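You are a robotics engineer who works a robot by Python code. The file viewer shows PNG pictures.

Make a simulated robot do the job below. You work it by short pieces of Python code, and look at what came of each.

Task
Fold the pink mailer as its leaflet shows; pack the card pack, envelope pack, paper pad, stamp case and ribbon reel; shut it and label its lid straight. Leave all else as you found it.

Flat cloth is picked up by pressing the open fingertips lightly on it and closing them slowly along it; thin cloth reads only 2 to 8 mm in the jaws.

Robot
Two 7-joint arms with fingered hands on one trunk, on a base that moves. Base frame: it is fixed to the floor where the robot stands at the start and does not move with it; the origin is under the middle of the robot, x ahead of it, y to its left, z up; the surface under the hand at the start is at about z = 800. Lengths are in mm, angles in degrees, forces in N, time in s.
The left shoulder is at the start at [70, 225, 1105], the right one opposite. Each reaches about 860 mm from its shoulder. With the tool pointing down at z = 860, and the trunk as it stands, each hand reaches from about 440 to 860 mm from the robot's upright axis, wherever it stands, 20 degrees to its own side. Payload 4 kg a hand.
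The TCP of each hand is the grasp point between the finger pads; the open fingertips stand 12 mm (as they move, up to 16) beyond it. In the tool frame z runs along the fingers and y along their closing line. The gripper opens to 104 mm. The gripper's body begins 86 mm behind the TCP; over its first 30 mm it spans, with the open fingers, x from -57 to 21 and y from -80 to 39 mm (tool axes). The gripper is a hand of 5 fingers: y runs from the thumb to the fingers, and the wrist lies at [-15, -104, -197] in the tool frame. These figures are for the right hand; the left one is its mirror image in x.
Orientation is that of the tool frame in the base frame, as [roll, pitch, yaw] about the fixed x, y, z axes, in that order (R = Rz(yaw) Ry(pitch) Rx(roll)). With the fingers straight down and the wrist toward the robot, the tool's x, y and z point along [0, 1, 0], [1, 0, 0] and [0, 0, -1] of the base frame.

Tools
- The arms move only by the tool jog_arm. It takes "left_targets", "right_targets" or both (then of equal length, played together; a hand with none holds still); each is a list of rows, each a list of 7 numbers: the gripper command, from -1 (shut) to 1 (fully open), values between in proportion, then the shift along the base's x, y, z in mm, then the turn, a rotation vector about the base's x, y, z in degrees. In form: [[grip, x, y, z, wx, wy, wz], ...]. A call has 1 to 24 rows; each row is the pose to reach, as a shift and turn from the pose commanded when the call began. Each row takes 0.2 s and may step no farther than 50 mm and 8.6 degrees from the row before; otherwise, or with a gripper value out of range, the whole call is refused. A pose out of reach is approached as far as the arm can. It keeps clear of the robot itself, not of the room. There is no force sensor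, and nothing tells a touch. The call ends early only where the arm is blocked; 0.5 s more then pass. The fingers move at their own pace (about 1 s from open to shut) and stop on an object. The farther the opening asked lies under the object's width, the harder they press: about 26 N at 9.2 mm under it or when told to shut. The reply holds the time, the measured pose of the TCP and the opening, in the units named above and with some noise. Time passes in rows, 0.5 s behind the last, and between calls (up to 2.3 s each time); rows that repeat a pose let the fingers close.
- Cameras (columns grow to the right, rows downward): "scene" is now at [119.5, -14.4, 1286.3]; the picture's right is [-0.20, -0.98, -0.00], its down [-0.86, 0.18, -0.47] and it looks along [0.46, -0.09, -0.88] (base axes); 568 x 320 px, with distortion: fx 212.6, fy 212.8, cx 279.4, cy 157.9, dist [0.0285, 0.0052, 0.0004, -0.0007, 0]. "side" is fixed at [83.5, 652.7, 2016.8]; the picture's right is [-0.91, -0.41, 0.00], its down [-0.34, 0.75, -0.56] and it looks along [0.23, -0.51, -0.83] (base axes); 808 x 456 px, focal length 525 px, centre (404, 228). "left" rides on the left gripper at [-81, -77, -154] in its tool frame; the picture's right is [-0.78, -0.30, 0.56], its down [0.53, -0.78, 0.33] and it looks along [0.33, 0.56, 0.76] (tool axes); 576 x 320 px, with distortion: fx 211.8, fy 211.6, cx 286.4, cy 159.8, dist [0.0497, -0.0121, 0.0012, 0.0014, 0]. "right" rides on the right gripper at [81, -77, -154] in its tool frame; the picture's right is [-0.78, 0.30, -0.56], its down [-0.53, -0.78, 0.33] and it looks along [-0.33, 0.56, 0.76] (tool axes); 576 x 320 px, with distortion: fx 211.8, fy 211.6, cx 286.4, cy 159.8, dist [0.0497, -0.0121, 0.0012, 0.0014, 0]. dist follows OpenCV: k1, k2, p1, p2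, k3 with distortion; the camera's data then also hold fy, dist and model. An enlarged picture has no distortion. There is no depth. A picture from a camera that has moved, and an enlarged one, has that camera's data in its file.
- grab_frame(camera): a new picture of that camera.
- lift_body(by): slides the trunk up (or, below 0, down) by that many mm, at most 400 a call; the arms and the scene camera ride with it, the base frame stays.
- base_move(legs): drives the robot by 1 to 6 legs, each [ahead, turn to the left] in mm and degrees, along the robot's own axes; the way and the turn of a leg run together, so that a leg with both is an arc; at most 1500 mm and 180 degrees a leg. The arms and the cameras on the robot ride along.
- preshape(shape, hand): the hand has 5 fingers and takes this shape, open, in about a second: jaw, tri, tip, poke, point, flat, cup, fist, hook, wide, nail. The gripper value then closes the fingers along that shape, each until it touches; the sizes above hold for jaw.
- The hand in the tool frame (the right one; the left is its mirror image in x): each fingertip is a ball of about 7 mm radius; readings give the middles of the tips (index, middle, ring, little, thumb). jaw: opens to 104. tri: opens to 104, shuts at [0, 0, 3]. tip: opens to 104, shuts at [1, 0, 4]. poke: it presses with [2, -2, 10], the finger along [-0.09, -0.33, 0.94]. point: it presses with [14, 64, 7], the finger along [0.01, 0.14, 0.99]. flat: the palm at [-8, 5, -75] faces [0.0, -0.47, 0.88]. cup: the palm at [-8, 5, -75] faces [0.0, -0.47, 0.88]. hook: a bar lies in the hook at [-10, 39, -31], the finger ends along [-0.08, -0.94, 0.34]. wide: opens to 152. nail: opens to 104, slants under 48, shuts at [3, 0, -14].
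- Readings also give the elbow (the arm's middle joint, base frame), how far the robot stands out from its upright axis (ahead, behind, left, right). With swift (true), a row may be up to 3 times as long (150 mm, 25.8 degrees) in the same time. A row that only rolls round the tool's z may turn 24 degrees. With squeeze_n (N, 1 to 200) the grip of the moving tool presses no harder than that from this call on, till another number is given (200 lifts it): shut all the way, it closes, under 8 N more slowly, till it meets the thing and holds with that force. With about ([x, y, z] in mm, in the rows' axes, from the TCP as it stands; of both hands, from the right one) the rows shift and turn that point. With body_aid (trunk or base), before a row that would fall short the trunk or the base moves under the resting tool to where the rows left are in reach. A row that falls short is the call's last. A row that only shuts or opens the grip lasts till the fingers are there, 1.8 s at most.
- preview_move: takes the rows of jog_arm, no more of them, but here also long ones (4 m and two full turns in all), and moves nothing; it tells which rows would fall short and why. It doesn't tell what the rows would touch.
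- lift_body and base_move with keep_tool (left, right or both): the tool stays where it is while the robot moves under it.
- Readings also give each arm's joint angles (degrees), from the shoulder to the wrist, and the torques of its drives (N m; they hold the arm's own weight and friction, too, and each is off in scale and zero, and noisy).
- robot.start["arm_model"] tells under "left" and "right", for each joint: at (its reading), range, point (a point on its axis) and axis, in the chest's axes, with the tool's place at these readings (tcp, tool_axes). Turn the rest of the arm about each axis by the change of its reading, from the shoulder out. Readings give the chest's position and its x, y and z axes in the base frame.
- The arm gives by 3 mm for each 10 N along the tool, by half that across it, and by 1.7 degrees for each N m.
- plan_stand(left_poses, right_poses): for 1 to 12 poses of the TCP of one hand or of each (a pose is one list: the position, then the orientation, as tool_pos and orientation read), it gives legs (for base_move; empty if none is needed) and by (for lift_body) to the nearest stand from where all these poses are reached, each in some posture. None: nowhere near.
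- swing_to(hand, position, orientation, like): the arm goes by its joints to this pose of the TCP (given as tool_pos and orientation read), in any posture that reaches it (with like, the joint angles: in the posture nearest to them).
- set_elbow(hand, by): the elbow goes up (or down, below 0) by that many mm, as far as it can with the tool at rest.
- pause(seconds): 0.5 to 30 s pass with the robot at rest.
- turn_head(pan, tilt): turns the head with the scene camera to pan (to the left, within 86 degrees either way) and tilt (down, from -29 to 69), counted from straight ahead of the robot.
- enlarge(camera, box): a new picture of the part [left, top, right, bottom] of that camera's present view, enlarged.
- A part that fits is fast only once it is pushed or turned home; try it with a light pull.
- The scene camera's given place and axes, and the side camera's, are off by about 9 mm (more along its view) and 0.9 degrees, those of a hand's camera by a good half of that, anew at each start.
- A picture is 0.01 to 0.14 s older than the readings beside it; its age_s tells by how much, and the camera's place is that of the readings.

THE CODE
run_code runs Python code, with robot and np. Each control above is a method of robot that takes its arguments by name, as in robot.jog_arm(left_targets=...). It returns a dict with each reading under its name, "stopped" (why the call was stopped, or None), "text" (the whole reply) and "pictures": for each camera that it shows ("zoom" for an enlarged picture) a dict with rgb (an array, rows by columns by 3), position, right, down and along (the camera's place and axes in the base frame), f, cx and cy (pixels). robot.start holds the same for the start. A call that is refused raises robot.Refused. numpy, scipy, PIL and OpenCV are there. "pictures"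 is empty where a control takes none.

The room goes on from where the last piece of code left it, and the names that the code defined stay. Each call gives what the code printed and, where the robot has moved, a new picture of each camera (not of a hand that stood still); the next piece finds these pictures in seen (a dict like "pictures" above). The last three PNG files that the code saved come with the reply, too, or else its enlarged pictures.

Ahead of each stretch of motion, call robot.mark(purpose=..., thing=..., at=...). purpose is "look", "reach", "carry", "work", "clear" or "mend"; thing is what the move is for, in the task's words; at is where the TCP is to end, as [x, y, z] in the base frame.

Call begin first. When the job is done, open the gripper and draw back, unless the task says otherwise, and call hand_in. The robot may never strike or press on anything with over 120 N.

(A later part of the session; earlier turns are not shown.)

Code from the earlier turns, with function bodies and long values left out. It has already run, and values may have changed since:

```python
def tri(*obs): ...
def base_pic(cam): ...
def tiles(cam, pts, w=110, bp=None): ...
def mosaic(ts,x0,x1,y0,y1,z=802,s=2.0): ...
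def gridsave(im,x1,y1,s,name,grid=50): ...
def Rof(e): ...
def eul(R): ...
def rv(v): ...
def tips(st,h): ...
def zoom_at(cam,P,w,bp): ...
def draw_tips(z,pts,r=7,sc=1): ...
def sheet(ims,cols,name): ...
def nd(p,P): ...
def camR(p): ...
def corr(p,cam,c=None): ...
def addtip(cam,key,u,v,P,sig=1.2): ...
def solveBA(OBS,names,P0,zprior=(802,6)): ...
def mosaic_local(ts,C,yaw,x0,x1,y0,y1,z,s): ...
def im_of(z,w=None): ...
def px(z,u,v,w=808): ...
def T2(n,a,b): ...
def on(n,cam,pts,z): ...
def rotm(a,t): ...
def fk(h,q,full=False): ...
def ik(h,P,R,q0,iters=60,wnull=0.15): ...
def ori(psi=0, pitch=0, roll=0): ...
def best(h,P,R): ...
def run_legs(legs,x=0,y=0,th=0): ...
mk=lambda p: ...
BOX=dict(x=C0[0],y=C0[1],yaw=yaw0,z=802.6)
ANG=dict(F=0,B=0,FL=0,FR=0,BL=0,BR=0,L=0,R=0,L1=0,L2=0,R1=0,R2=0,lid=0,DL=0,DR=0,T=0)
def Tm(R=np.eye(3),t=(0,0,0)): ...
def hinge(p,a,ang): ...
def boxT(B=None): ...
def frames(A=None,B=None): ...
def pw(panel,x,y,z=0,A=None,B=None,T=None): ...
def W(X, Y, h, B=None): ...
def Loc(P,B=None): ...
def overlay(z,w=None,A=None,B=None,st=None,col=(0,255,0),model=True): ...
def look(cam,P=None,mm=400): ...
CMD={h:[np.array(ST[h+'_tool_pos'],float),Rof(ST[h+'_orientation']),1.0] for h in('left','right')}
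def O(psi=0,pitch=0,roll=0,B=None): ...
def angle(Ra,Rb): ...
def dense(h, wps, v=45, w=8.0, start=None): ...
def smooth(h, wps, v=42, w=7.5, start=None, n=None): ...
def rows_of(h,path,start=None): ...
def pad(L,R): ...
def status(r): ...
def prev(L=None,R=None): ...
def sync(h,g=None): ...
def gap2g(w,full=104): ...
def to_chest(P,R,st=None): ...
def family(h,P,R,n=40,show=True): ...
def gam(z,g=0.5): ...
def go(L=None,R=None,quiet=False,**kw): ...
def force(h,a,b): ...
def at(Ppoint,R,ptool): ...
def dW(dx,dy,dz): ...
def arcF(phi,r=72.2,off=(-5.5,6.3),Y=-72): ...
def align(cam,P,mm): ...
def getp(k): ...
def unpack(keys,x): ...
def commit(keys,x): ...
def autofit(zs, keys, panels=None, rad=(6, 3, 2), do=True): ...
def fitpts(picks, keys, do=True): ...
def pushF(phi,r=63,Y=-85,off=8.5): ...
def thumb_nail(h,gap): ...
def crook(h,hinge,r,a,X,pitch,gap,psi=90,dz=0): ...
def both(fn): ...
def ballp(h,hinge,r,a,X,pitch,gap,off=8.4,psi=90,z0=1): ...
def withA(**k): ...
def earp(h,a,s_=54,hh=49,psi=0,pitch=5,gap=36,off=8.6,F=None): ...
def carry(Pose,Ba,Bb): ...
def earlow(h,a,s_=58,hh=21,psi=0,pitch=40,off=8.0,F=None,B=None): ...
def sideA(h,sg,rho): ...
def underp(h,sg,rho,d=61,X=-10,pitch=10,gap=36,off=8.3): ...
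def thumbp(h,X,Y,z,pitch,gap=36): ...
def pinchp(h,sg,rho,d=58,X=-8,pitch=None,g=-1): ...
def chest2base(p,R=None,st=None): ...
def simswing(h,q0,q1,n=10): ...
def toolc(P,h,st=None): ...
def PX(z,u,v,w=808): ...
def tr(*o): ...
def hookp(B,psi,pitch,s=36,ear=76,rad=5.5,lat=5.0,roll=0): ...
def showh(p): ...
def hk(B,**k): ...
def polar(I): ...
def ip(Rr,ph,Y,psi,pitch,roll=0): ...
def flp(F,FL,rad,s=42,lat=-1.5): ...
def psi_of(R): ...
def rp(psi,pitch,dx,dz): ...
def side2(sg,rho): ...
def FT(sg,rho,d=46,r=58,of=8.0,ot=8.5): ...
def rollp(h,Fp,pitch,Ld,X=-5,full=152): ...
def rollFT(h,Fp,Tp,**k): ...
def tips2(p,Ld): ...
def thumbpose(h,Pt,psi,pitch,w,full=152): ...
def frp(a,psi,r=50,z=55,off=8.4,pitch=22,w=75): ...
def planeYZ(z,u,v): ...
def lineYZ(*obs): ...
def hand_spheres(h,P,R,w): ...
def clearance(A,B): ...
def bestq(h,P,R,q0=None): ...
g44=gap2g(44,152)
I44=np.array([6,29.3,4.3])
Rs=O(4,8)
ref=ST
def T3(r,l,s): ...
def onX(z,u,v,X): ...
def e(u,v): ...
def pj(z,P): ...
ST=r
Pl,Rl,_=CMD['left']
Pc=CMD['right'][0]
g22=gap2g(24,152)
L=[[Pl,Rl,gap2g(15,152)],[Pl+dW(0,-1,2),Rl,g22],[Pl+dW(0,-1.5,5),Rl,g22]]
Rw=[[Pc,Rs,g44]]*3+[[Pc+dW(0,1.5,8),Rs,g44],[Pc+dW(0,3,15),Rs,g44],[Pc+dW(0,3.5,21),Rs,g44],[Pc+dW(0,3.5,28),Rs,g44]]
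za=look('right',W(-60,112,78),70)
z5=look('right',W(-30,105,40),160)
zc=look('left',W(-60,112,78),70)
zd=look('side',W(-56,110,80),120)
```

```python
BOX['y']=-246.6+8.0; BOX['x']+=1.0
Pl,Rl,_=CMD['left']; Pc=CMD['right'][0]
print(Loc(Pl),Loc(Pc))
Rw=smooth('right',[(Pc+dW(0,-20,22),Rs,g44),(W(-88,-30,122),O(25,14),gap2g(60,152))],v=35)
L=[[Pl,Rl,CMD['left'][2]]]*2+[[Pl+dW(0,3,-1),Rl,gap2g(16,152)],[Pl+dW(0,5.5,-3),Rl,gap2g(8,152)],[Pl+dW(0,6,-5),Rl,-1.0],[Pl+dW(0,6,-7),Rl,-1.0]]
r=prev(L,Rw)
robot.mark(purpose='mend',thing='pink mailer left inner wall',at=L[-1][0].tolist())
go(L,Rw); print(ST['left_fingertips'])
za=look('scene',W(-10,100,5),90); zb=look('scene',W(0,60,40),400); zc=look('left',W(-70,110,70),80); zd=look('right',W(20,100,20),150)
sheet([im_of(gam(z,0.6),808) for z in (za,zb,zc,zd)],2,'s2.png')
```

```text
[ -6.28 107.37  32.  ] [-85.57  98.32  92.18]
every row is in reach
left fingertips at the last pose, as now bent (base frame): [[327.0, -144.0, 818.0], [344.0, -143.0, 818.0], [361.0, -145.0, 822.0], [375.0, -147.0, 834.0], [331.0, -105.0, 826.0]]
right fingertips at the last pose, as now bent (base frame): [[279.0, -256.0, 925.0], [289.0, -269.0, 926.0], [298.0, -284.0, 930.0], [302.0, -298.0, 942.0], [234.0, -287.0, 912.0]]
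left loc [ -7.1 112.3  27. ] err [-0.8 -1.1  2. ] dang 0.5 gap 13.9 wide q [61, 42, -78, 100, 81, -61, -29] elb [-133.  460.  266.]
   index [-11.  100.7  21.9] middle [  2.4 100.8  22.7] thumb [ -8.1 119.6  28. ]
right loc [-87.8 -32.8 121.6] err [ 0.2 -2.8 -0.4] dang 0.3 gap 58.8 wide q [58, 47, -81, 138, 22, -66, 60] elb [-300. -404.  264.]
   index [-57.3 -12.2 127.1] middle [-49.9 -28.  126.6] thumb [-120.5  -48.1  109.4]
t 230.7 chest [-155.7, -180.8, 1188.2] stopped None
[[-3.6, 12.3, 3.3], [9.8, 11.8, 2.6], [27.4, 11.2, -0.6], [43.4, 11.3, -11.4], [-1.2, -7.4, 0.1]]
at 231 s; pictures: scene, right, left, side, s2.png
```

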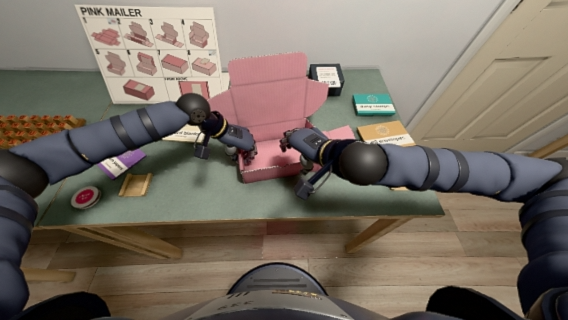

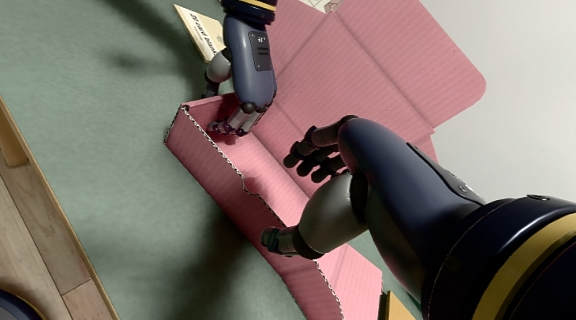

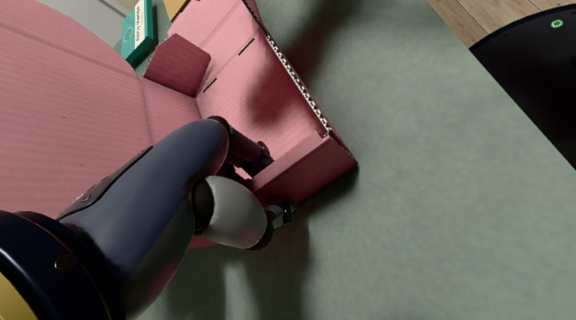

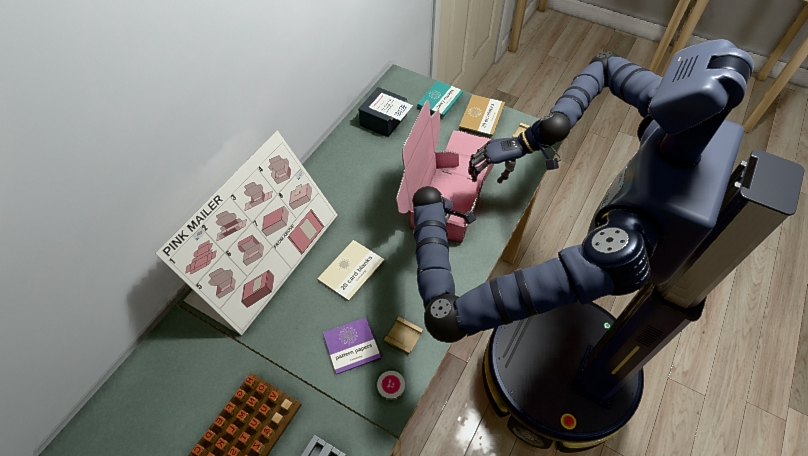

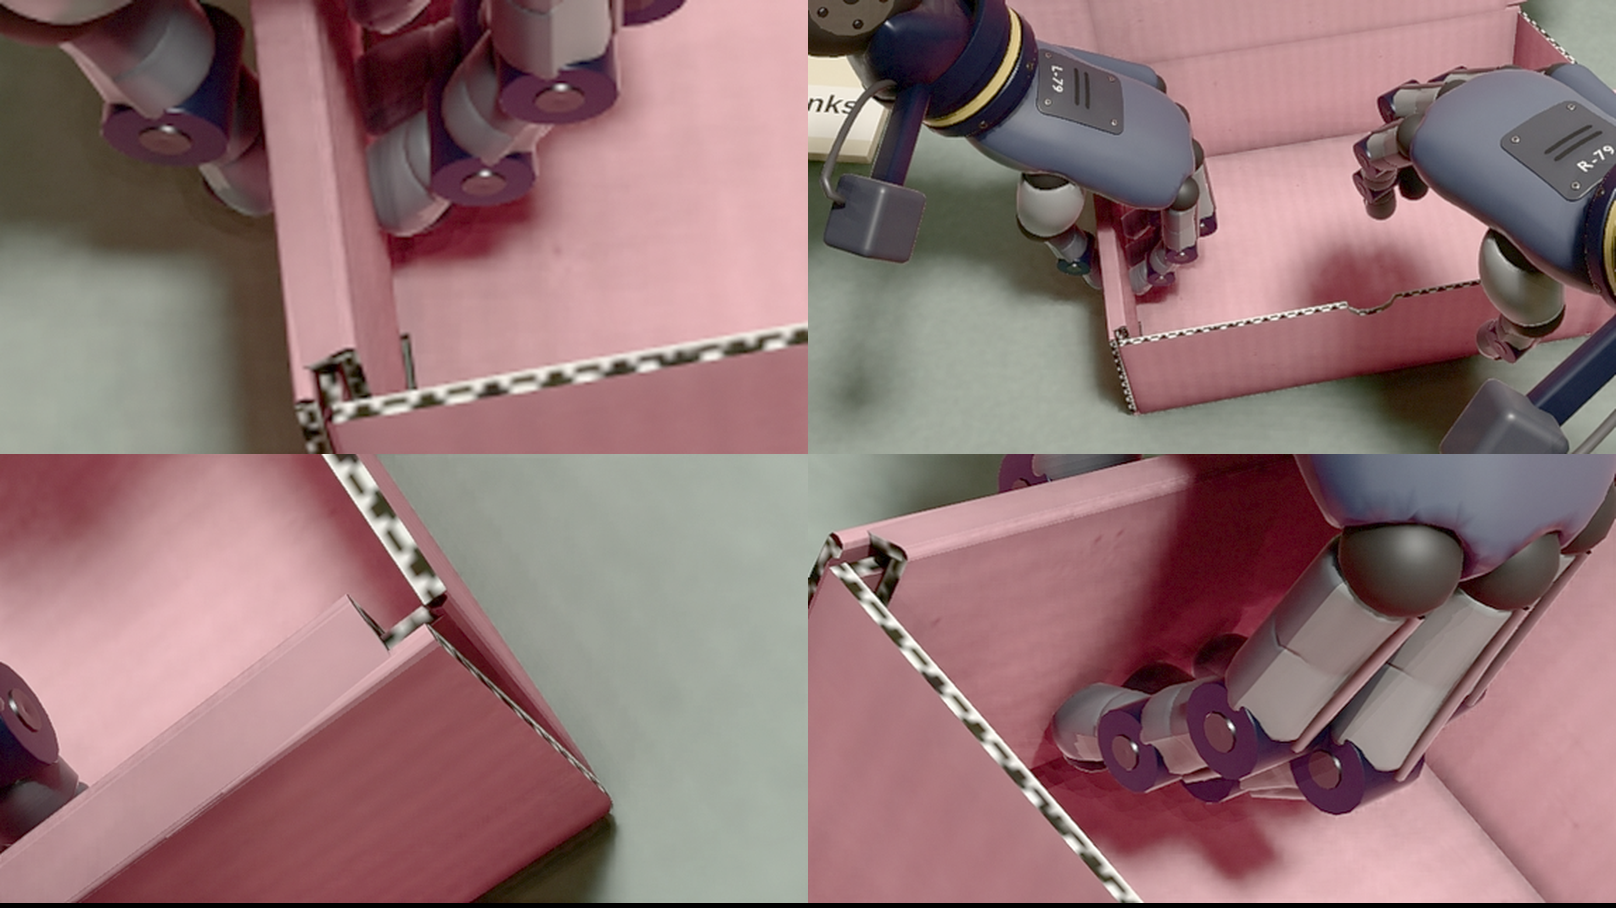

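```python
Pl,Rl,_=CMD['left']; ps=psi_of(Rl); print(ps)
L=[[Pl+dW(0,-0.5,-4),O(ps[0],-12),-1.0],[Pl+dW(0,-1,-7),O(ps[0],-13),-1.0],[Pl+dW(0,-1,-7),O(ps[0],-13),gap2g(14,152)],[Pl+dW(0,-1,-5),O(ps[0],-11),gap2g(14,152)]]
robot.mark(purpose='work',thing='pink mailer left inner wall',at=L[-1][0].tolist())
go(L,None); print(ST['left_fingertips'])
za=look('scene',W(-10,100,5),90); zb=look('right',W(-68,112,74),50); zc=look('left',W(-70,110,74),50); zd=look('right',W(20,100,20),150)
sheet([im_of(gam(z,0.6),808) for z in (za,zb,zc,zd)],2,'s2.png')
```

```text
(np.float64(-91.4), np.float64(-9.0))
left loc [ -6.6 113.   19.8] err [-0.3  0.6 -0.2] dang 0.3 gap 15.8 wide q [61, 40, -79, 100, 79, -62, -28] elb [-127.  452.  263.]
   index [-12.2 102.1  14.8] middle [  3.8 101.8  15.6] thumb [ -8.4 123.4  20.7]
right loc [-87.3 -32.7 121.1] err [ 0.7 -2.7 -0.9] dang 0.2 gap 58.8 wide q [58, 47, -81, 138, 23, -66, 60] elb [-300. -404.  264.]
   index [-56.8 -12.1 126.6] middle [-49.4 -27.9 126.1] thumb [-120.   -48.1  108.9]
t 232.0 chest [-155.1, -180.5, 1187.8] stopped None
[[-5.4, 11.7, 2.8], [10.6, 11.5, 2.1], [27.7, 10.2, 1.2], [43.4, 11.3, -11.4], [-2.1, -10.4, 1.1]]
at 232 s; pictures: scene, left, side, s2.png
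```

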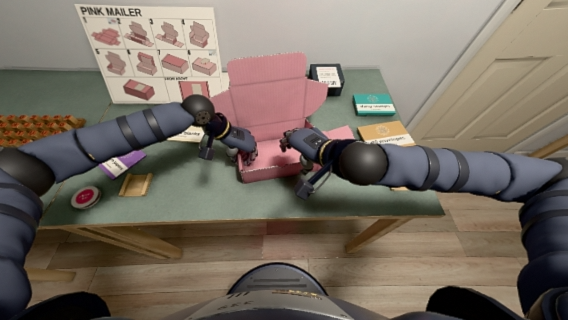

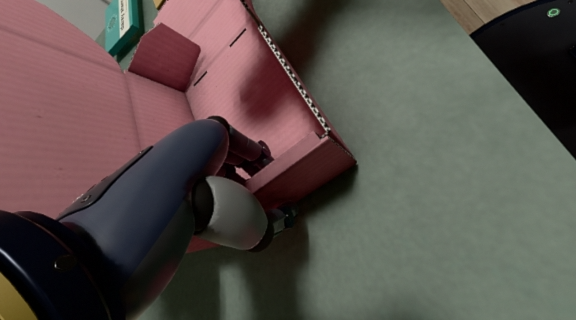

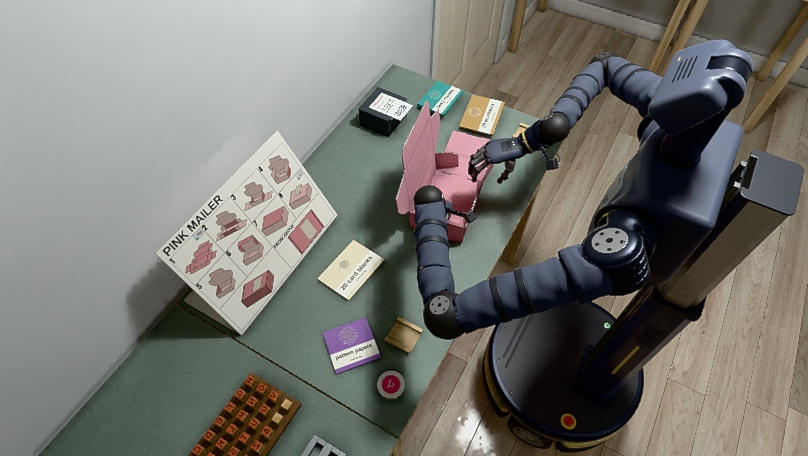

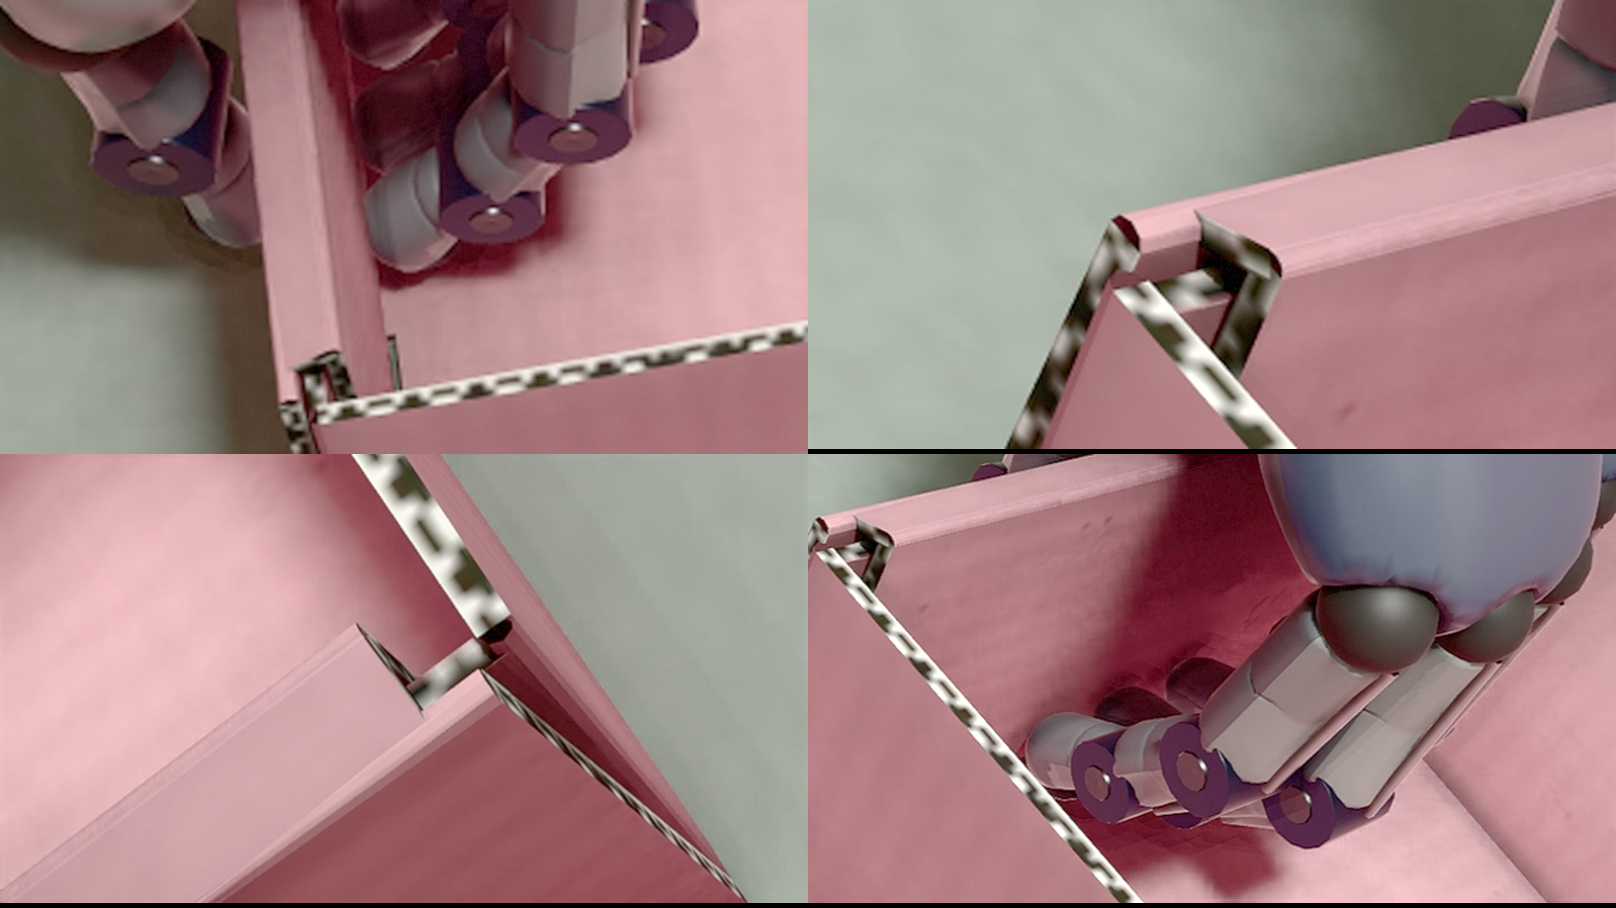

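```python
def T4(s,r,l):
    q=tr((za,*s),(zb,r[0]-808,r[1]),(zc,l[0],l[1]-454)); return np.round(Loc(q[0]),1),np.round(q[1],1)
print(T4((297,368),(1196,210),(424,714)),T4((338,351),(1274,256),(357,624)),T4((283,402),(1120,217),(487,685)))
Pl,Rl,_=CMD['left']
go([[Pl,Rl,gap2g(20,152)],[Pl,Rl,gap2g(20,152)]],None); print(ST['left_fingertips'])
za=look('scene',W(-10,100,5),90); zb=look('right',W(-68,112,74),50); zc=look('left',W(-70,110,74),50); zd=look('right',W(20,100,20),150)
sheet([im_of(gam(z,0.6),808) for z in (za,zb,zc,zd)],2,'s2.png')
```

```text
(array([-69.9, 112.3,  75.5]), array([1. , 0.5, 0.6])) (array([-69.9, 106.5,  78.4]), array([0.5, 0.3, 0.3])) (array([-74.1, 113.5,  75.2]), array([0.2, 0.1, 0.1]))
left loc [ -6.2 113.4  19.6] err [ 0.   1.1 -0.4] dang 0.3 gap 20.5 wide q [61, 40, -79, 100, 79, -62, -27] elb [-127.  452.  263.]
   index [-12.1  99.4  13.8] middle [ 2.3 99.9 14.2] thumb [ -5.  126.9  21. ]
right loc [-86.9 -32.9 120.8] err [ 1.1 -2.9 -1.2] dang 0.3 gap 58.8 wide q [58, 47, -81, 138, 22, -66, 60] elb [-300. -404.  264.]
   index [-56.4 -12.3 126.2] middle [-49.  -28.1 125.8] thumb [-119.6  -48.3  108.6]
t 232.9 chest [-154.6, -180.6, 1187.9] stopped None
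[[-5.6, 15.0, 3.0], [8.8, 14.1, 2.8], [26.7, 13.3, 1.2], [42.7, 14.2, -12.0], [1.0, -13.5, 1.2]]
at 233 s; pictures: scene, left, side, s2.png
```

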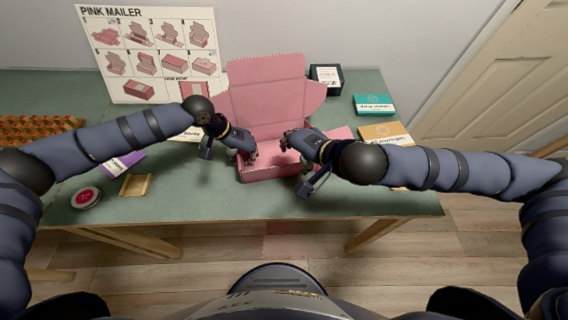

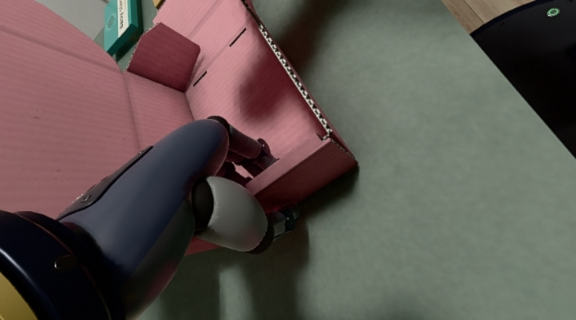

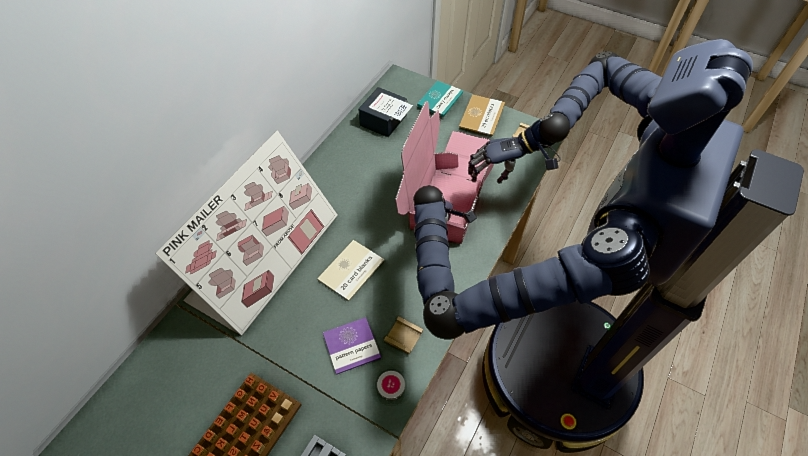

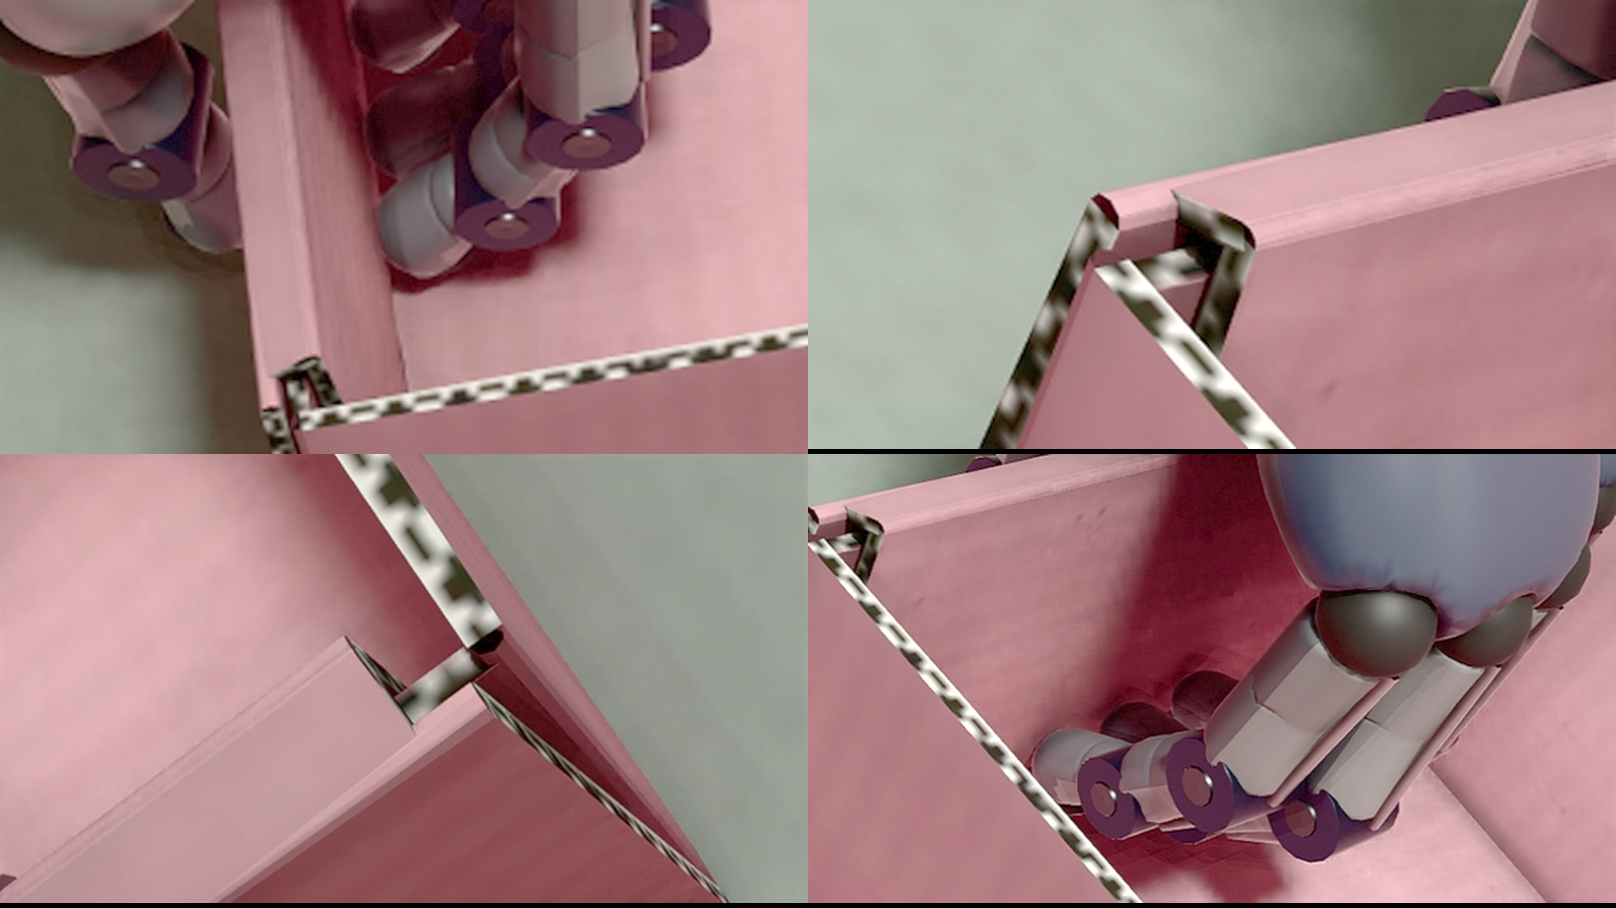

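```python
ANG.update(L=90,L1=68,L2=108,B=85,F=88)
zA=look('scene',W(0,0,50),600); zB=look('side',W(20,-10,50),560)
autofit([zA,zB],['x','y','yaw','B','F'],rad=(6,4,3,2))
q=tr((za,316,358),(zb,1246-808,228),(zc,346,637-454)); C2=Loc(q[0]); print('c2',C2,q[1])
q=tr((za,263,409),(zb,1100-808,197),(zc,478,695-454)); print('wall',Loc(q[0]))
Pl,Rl,_=CMD['left']; print(Loc(Pl),psi_of(Rl))
Rs=O(8,10); Ps=at(W(-56,C2[1],96),Rs,I44)
for nm,P_,R_,w_ in [('now',Pl,Rl,20),('now-6',Pl,O(-90,-6),20),('open',W(-2,102,24),O(-90,-6),88),('lift',W(-2,84,52),O(-90,3),88)]:
    print(nm,clearance(hand_spheres('left',P_,R_,w_),hand_spheres('right',at(W(-56,C2[1],82),Rs,I44),Rs,44)))
print(bestq('right',Ps,Rs,[56,10,-85,122,14,-102,80]))
sheet([overlay(z,808,st=ST) for z in (zA,zB)],2,'s1.png')
```

```text
n [70, 149] med 0.4
{'x': 347.3, 'y': -237.2, 'yaw': 4.7, 'B': 84.4, 'F': 86.6}
c2 [-70.02 108.78  79.46] [0.6010601667120056, 0.7656310805907198, 1.3408816293815553]
wall [-74.05 115.63  76.07]
[ -6.01 111.31  20.  ] (np.float64(-92.82248364480654), np.float64(-11.0))
now (np.float64(14.6), 52, 18)
now-6 (np.float64(17.1), 52, 18)
open (np.float64(19.4), 52, 18)
lift (np.float64(19.8), 7, 27)
(array([ 60.,  13., -89., 123.,  14., -96.,  81.]), 0.0, 19)
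at 233 s; pictures: s1.png
```

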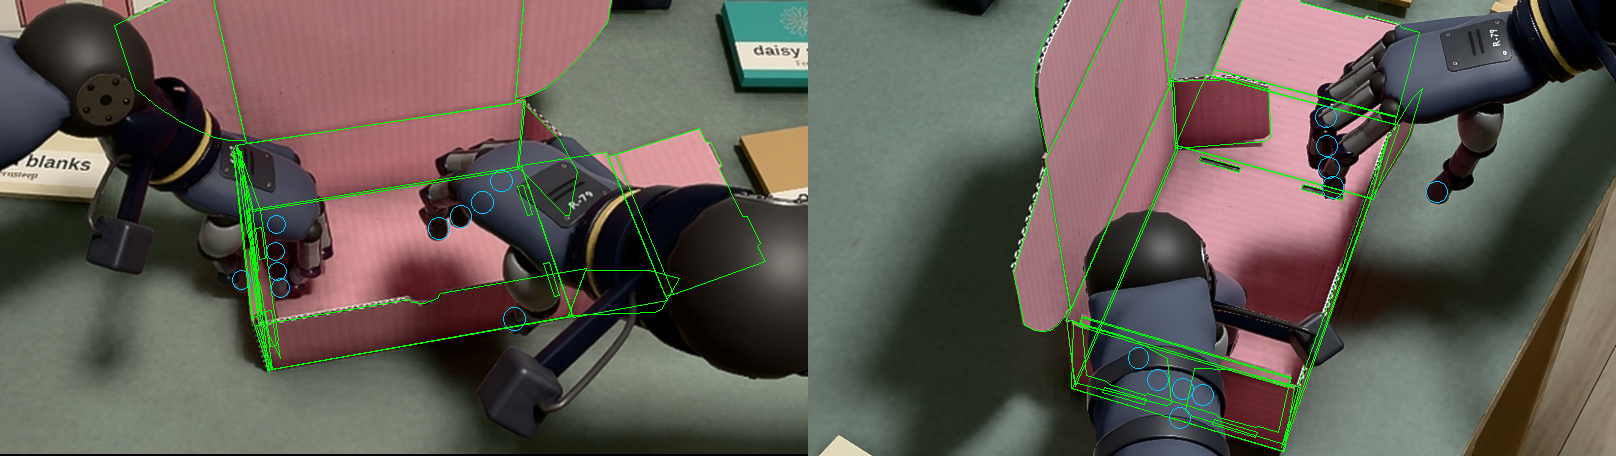

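```python
Ps=at(W(-56,109.6,93),Rs,I44)
Rw=smooth('right',[(W(-88,55,118),O(12,11),g44),(Ps+dW(0,-4,8),Rs,g44),(Ps,Rs,g44)],v=36)
r=prev(None,Rw+[[Ps+dW(0,-4,-38),Rs,g44]])
if not any('short' in k for k in r):
    robot.mark(purpose='mend',thing='pink mailer left inner wall',at=Ps.tolist())
    go(None,Rw)
    za=look('right',W(-62,110,84),70); zc=look('left',W(-62,110,84),70); zd=look('side',W(-56,110,80),120)
    sheet([overlay(gam(z,0.5),808,st=ST) for z in (za,zc,zd)],2,'s1.png')
```

```text
every row is in reach
right fingertips at the last pose, as now bent (base frame): [[290.0, -135.0, 857.0], [294.0, -151.0, 857.0], [297.0, -168.0, 861.0], [301.0, -183.0, 873.0], [219.0, -157.0, 845.0]]
left loc [ -5.9 112.5  19.7] err [ 0.1  1.2 -0.3] dang 0.3 gap 20.0 wide q [61, 40, -79, 100, 79, -62, -27] elb [-119.  456.  262.]
   index [-11.7  99.7  13.7] middle [ 2.2 98.8 14.3] thumb [ -6.3 125.5  21. ]
right loc [-84.1  98.   91.4] err [ 0.4 -1.6 -0.7] dang 0.4 gap 42.6 wide q [55, 13, -86, 123, 12, -96, 76] elb [-215. -238.  201.]
   index [-57.2 108.2  91.8] middle [-53.6  91.6  92.8] thumb [-113.4   93.3   83.3]
t 234.8 chest [-154.2, -180.1, 1186.9] stopped None
at 235 s; pictures: scene, right, side, s1.png
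```

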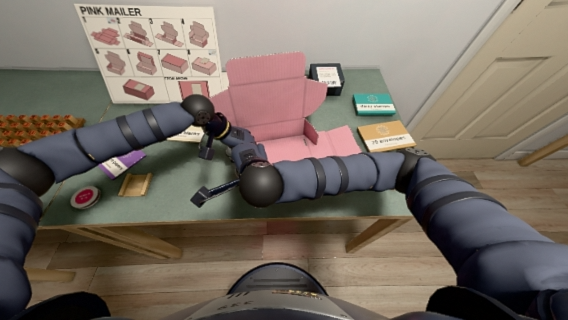

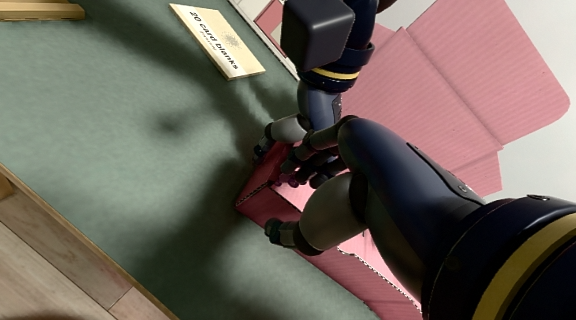

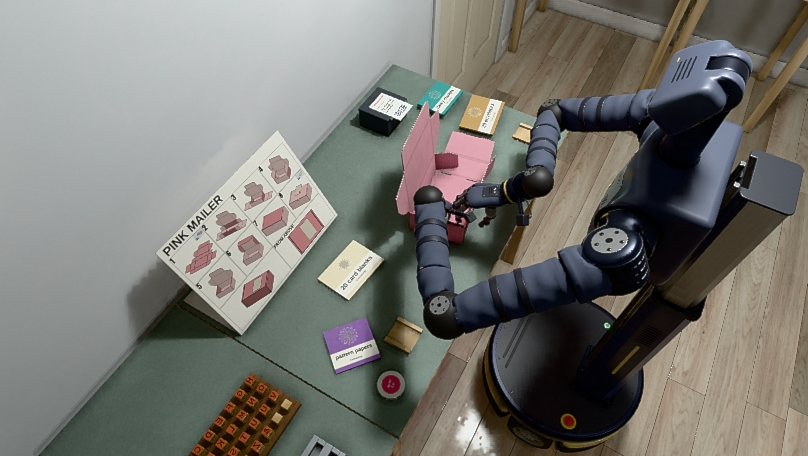

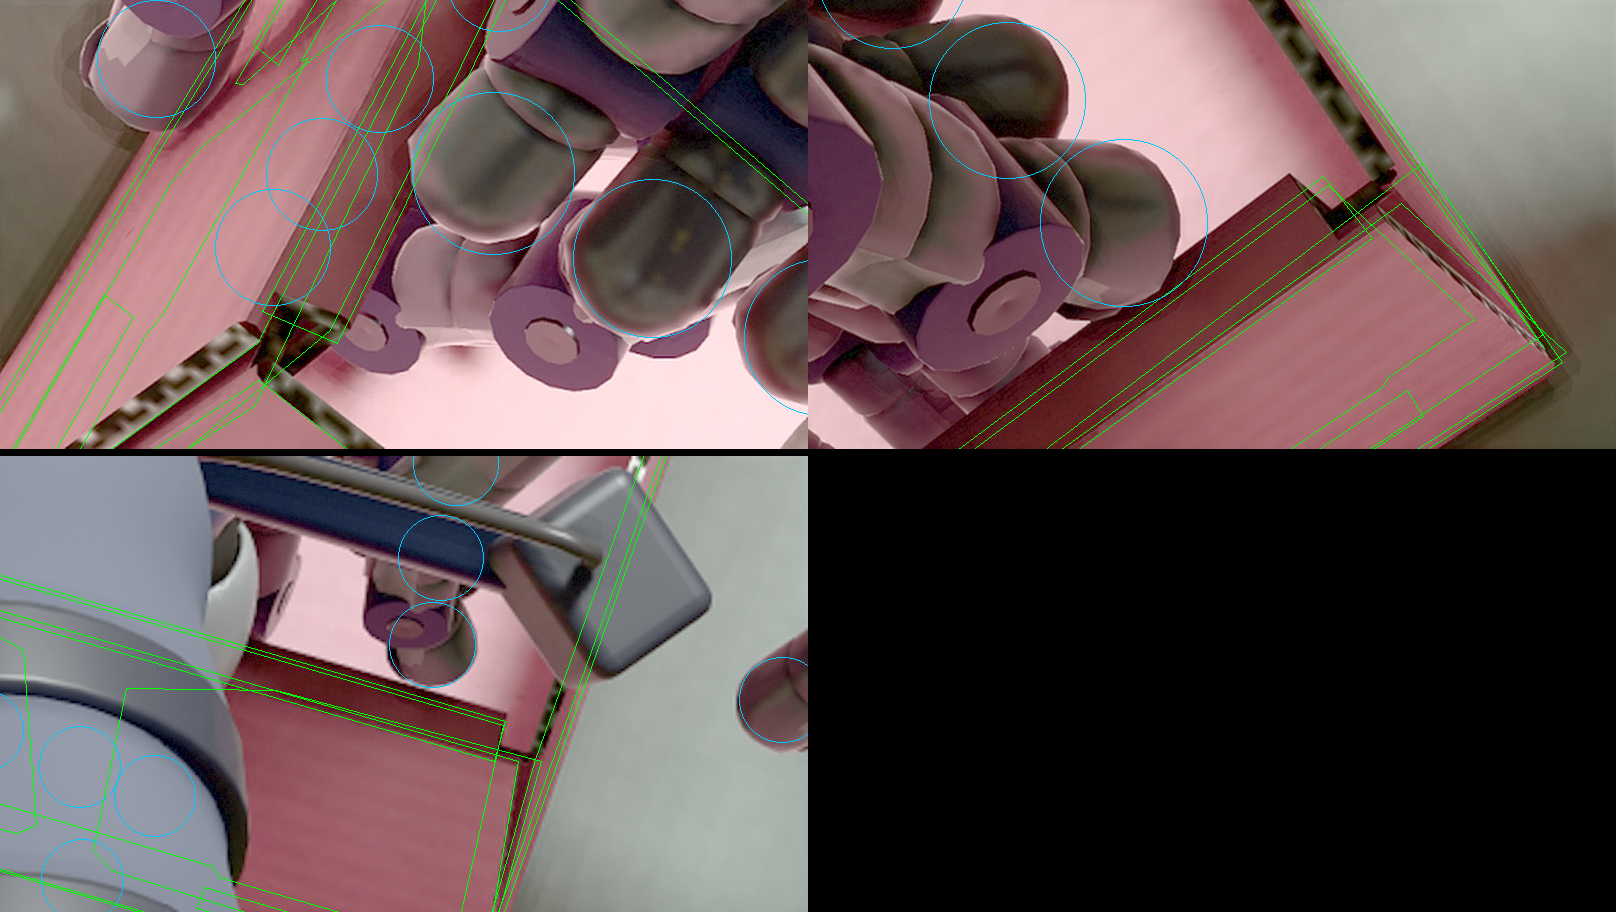

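```python
c2=tr((za,349,314),(zc,1290-808,175),(zd,507,714-456)); it=tr((za,486,165),(zc,1100-808,222),(zd,432,644-456)); c1=tr((za,274,292),(zc,1337-808,240),(zd,499,748-456))
print(Loc(c2[0]),c2[1],Loc(it[0]),it[1],Loc(c1[0]))
dy=float(np.clip(Loc(c2[0])[1]-Loc(it[0])[1],-1,3.5)); dz=Loc(c2[0])[2]+7-Loc(it[0])[2]; print(dy,dz)
Pt=CMD['right'][0]+dW(1,dy,dz)     # first touch
def press(over): return [Pt+dW(0,-0.15*over,-over),Rs,g44]
Rw=[press(-2),press(4),press(9)]
Pl,Rl,_=CMD['left']
L=[[Pl,Rl,CMD['left'][2]]]*3+[[W(-5,110,22),O(-91,-9),gap2g(36,152)],[W(-4,104,24),O(-90,-8),gap2g(58,152)],[W(-2,96,25),O(-90,-8),gap2g(80,152)],[W(-2,90,25),O(-90,-8),gap2g(88,152)]]
r=prev(L,Rw)
robot.mark(purpose='mend',thing='pink mailer left inner wall',at=L[-1][0].tolist())
ref=ST
go(L,Rw); print(force('right',ref,ST))
za=look('right',W(-62,110,80),70); zc=look('left',W(-62,110,80),70); zd=look('side',W(-56,110,80),120); ze=look('left',W(-20,70,30),170)
sheet([im_of(gam(z,0.5),808) for z in (za,zc,zd)]+[overlay(gam(ze,0.5),808,st=ST,model=False)],2,'s1.png')
```

```text
[-70.58 110.1   81.8 ] [0.7563847877849815, 1.416343204297729, 0.9127913615086348] [-56.66 108.43  92.5 ] [0.9983514627687189, 1.3659273173828204, 0.5211363551525239] [-70.8  115.75  78.67]
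1.6645209897017281 -3.699448434190799
every row is in reach
left fingertips at the last pose, as now bent (base frame): [[334.0, -161.0, 820.0], [349.0, -160.0, 821.0], [366.0, -158.0, 823.0], [382.0, -160.0, 835.0], [336.0, -136.0, 826.0]]
right fingertips at the last pose, as now bent (base frame): [[282.0, -132.0, 881.0], [287.0, -149.0, 881.0], [291.0, -165.0, 885.0], [293.0, -180.0, 897.0], [228.0, -151.0, 872.0]]
left loc [-2.4 91.1 25.5] err [-0.4  1.1  0.5] dang 0.3 gap 91.5 wide q [60, 39, -77, 98, 78, -60, -25] elb [-119.  449.  257.]
   index [-8.9 41.3 14.5] middle [ 8.3 41.3 14.3] thumb [ -2.9 147.8  31. ]
right loc [-82.9 100.   87. ] err [0.6 0.1 7.6] dang 1.1 gap 43.6 wide q [54, 13, -87, 122, 10, -95, 77] elb [-217. -239.  198.]
   index [-54.8 109.6  88.9] middle [-52.5  93.5  89. ] thumb [-112.    95.4   78.3]
t 236.8 chest [-155.5, -180.3, 1188.3] stopped None
(array([-0.07, -0.3 , 10.7 ]), array([-4.08,  2.39, -3.18, -2.05,  1.42, -0.33, -0.1 ]))
at 237 s; pictures: scene, right, left, side, s1.png
```

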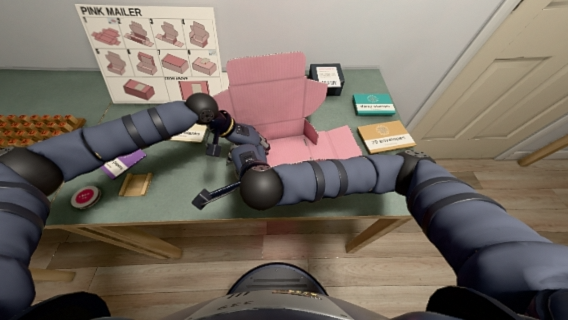

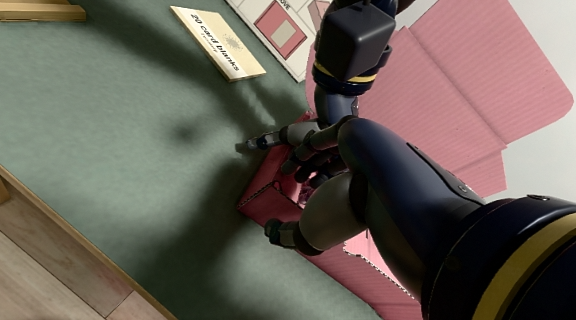

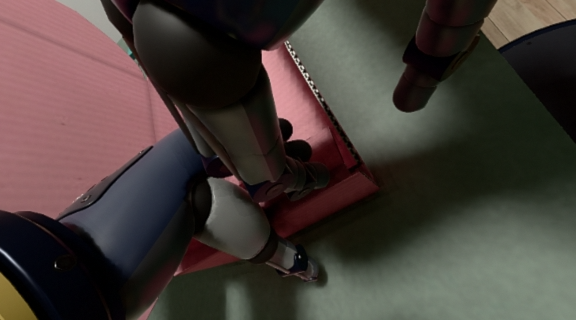

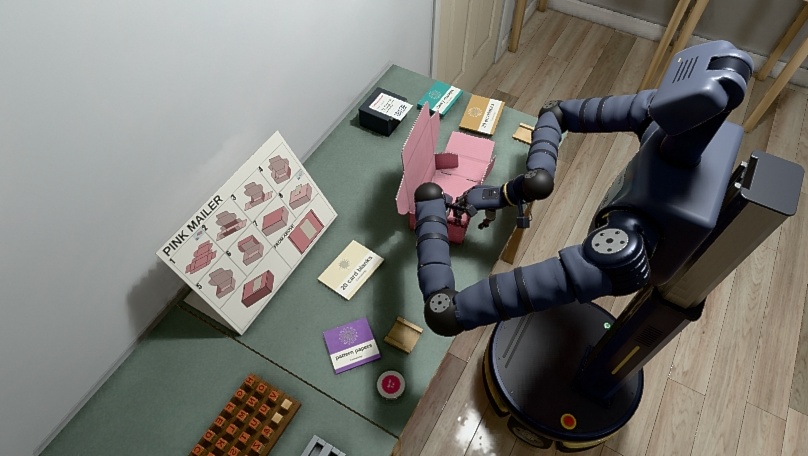

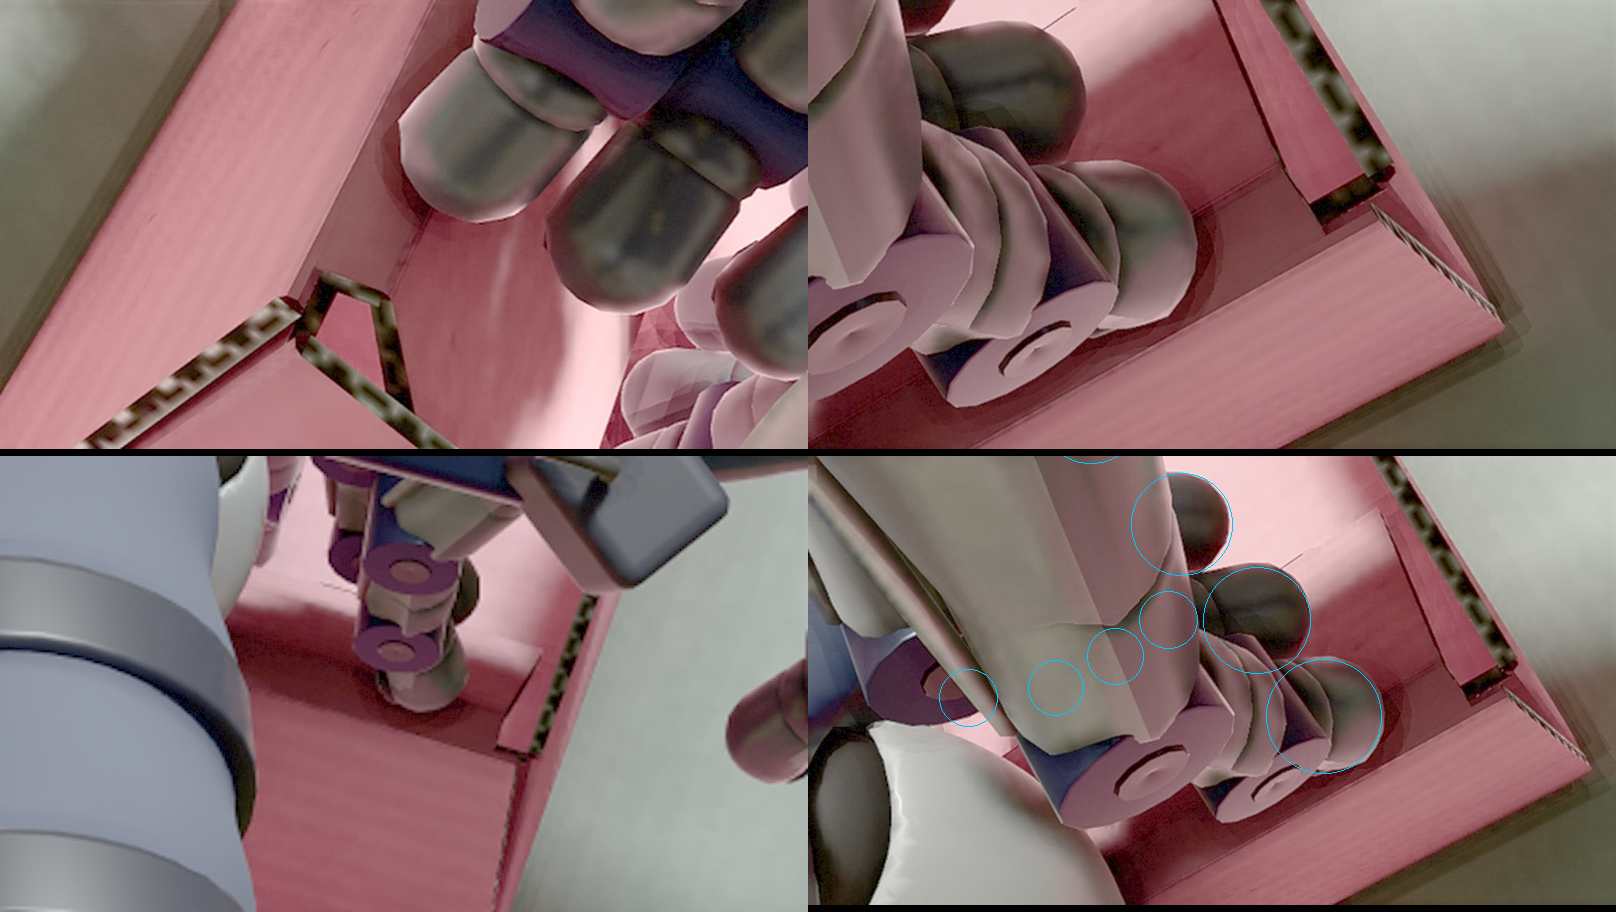

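```python
ft=tr((ze,1382-808,512-456),(zd,541,650-456)); print('foot',Loc(ft[0]),ft[1])
print(lineYZ((za,600,440),(za,630,335),(ze,1382-808,512-456),(ze,1310-808,550-456),(zd,541,650-456)))
c2=tr((za,386,295),(zc,1283-808,170),(zd,503,715-456)); c1=tr((za,319,268),(zc,1323-808,236),(zd,497,748-456)); it=tr((za,474,147),(zc,1115-808,245),(zd,424,670-456))
print('c2',Loc(c2[0]),c2[1],'c1',Loc(c1[0]),c1[1],'tip',Loc(it[0]),it[1])
zf=look('right',W(-10,48,20),110); zg=look('side',W(0,48,20),120); zh=look('scene',W(0,48,20),200)
sheet([overlay(gam(z,0.5),808,st=ST,model=False) for z in (zf,zg,zh)],2,'s1.png')
print(ST['left_fingertips'])
```

```text
foot [-67.21  57.23  27.62] [0.3258366290160279, 0.32583662901603866]
(array([56.4, 26.8]), array([ 0.2,  0.9,  0.3, -1.6,  0.2]))
c2 [-69.92 108.92  79.63] [0.1924928051662831, 0.8024087149496897, 0.7986547456704729] c1 [-70.3  114.74  77.76] [0.24875691866620026, 1.2212978697785104, 1.117548168187457] tip [-55.97 109.66  86.74] [0.4080636981906959, 1.044218303822081, 0.7893485255640327]
[[-6.6, 50.8, 4.1], [10.6, 50.9, 4.2], [27.7, 50.8, 0.4], [41.5, 50.4, -16.3], [-0.4, -56.9, 2.3]]
at 237 s; pictures: s1.png
```

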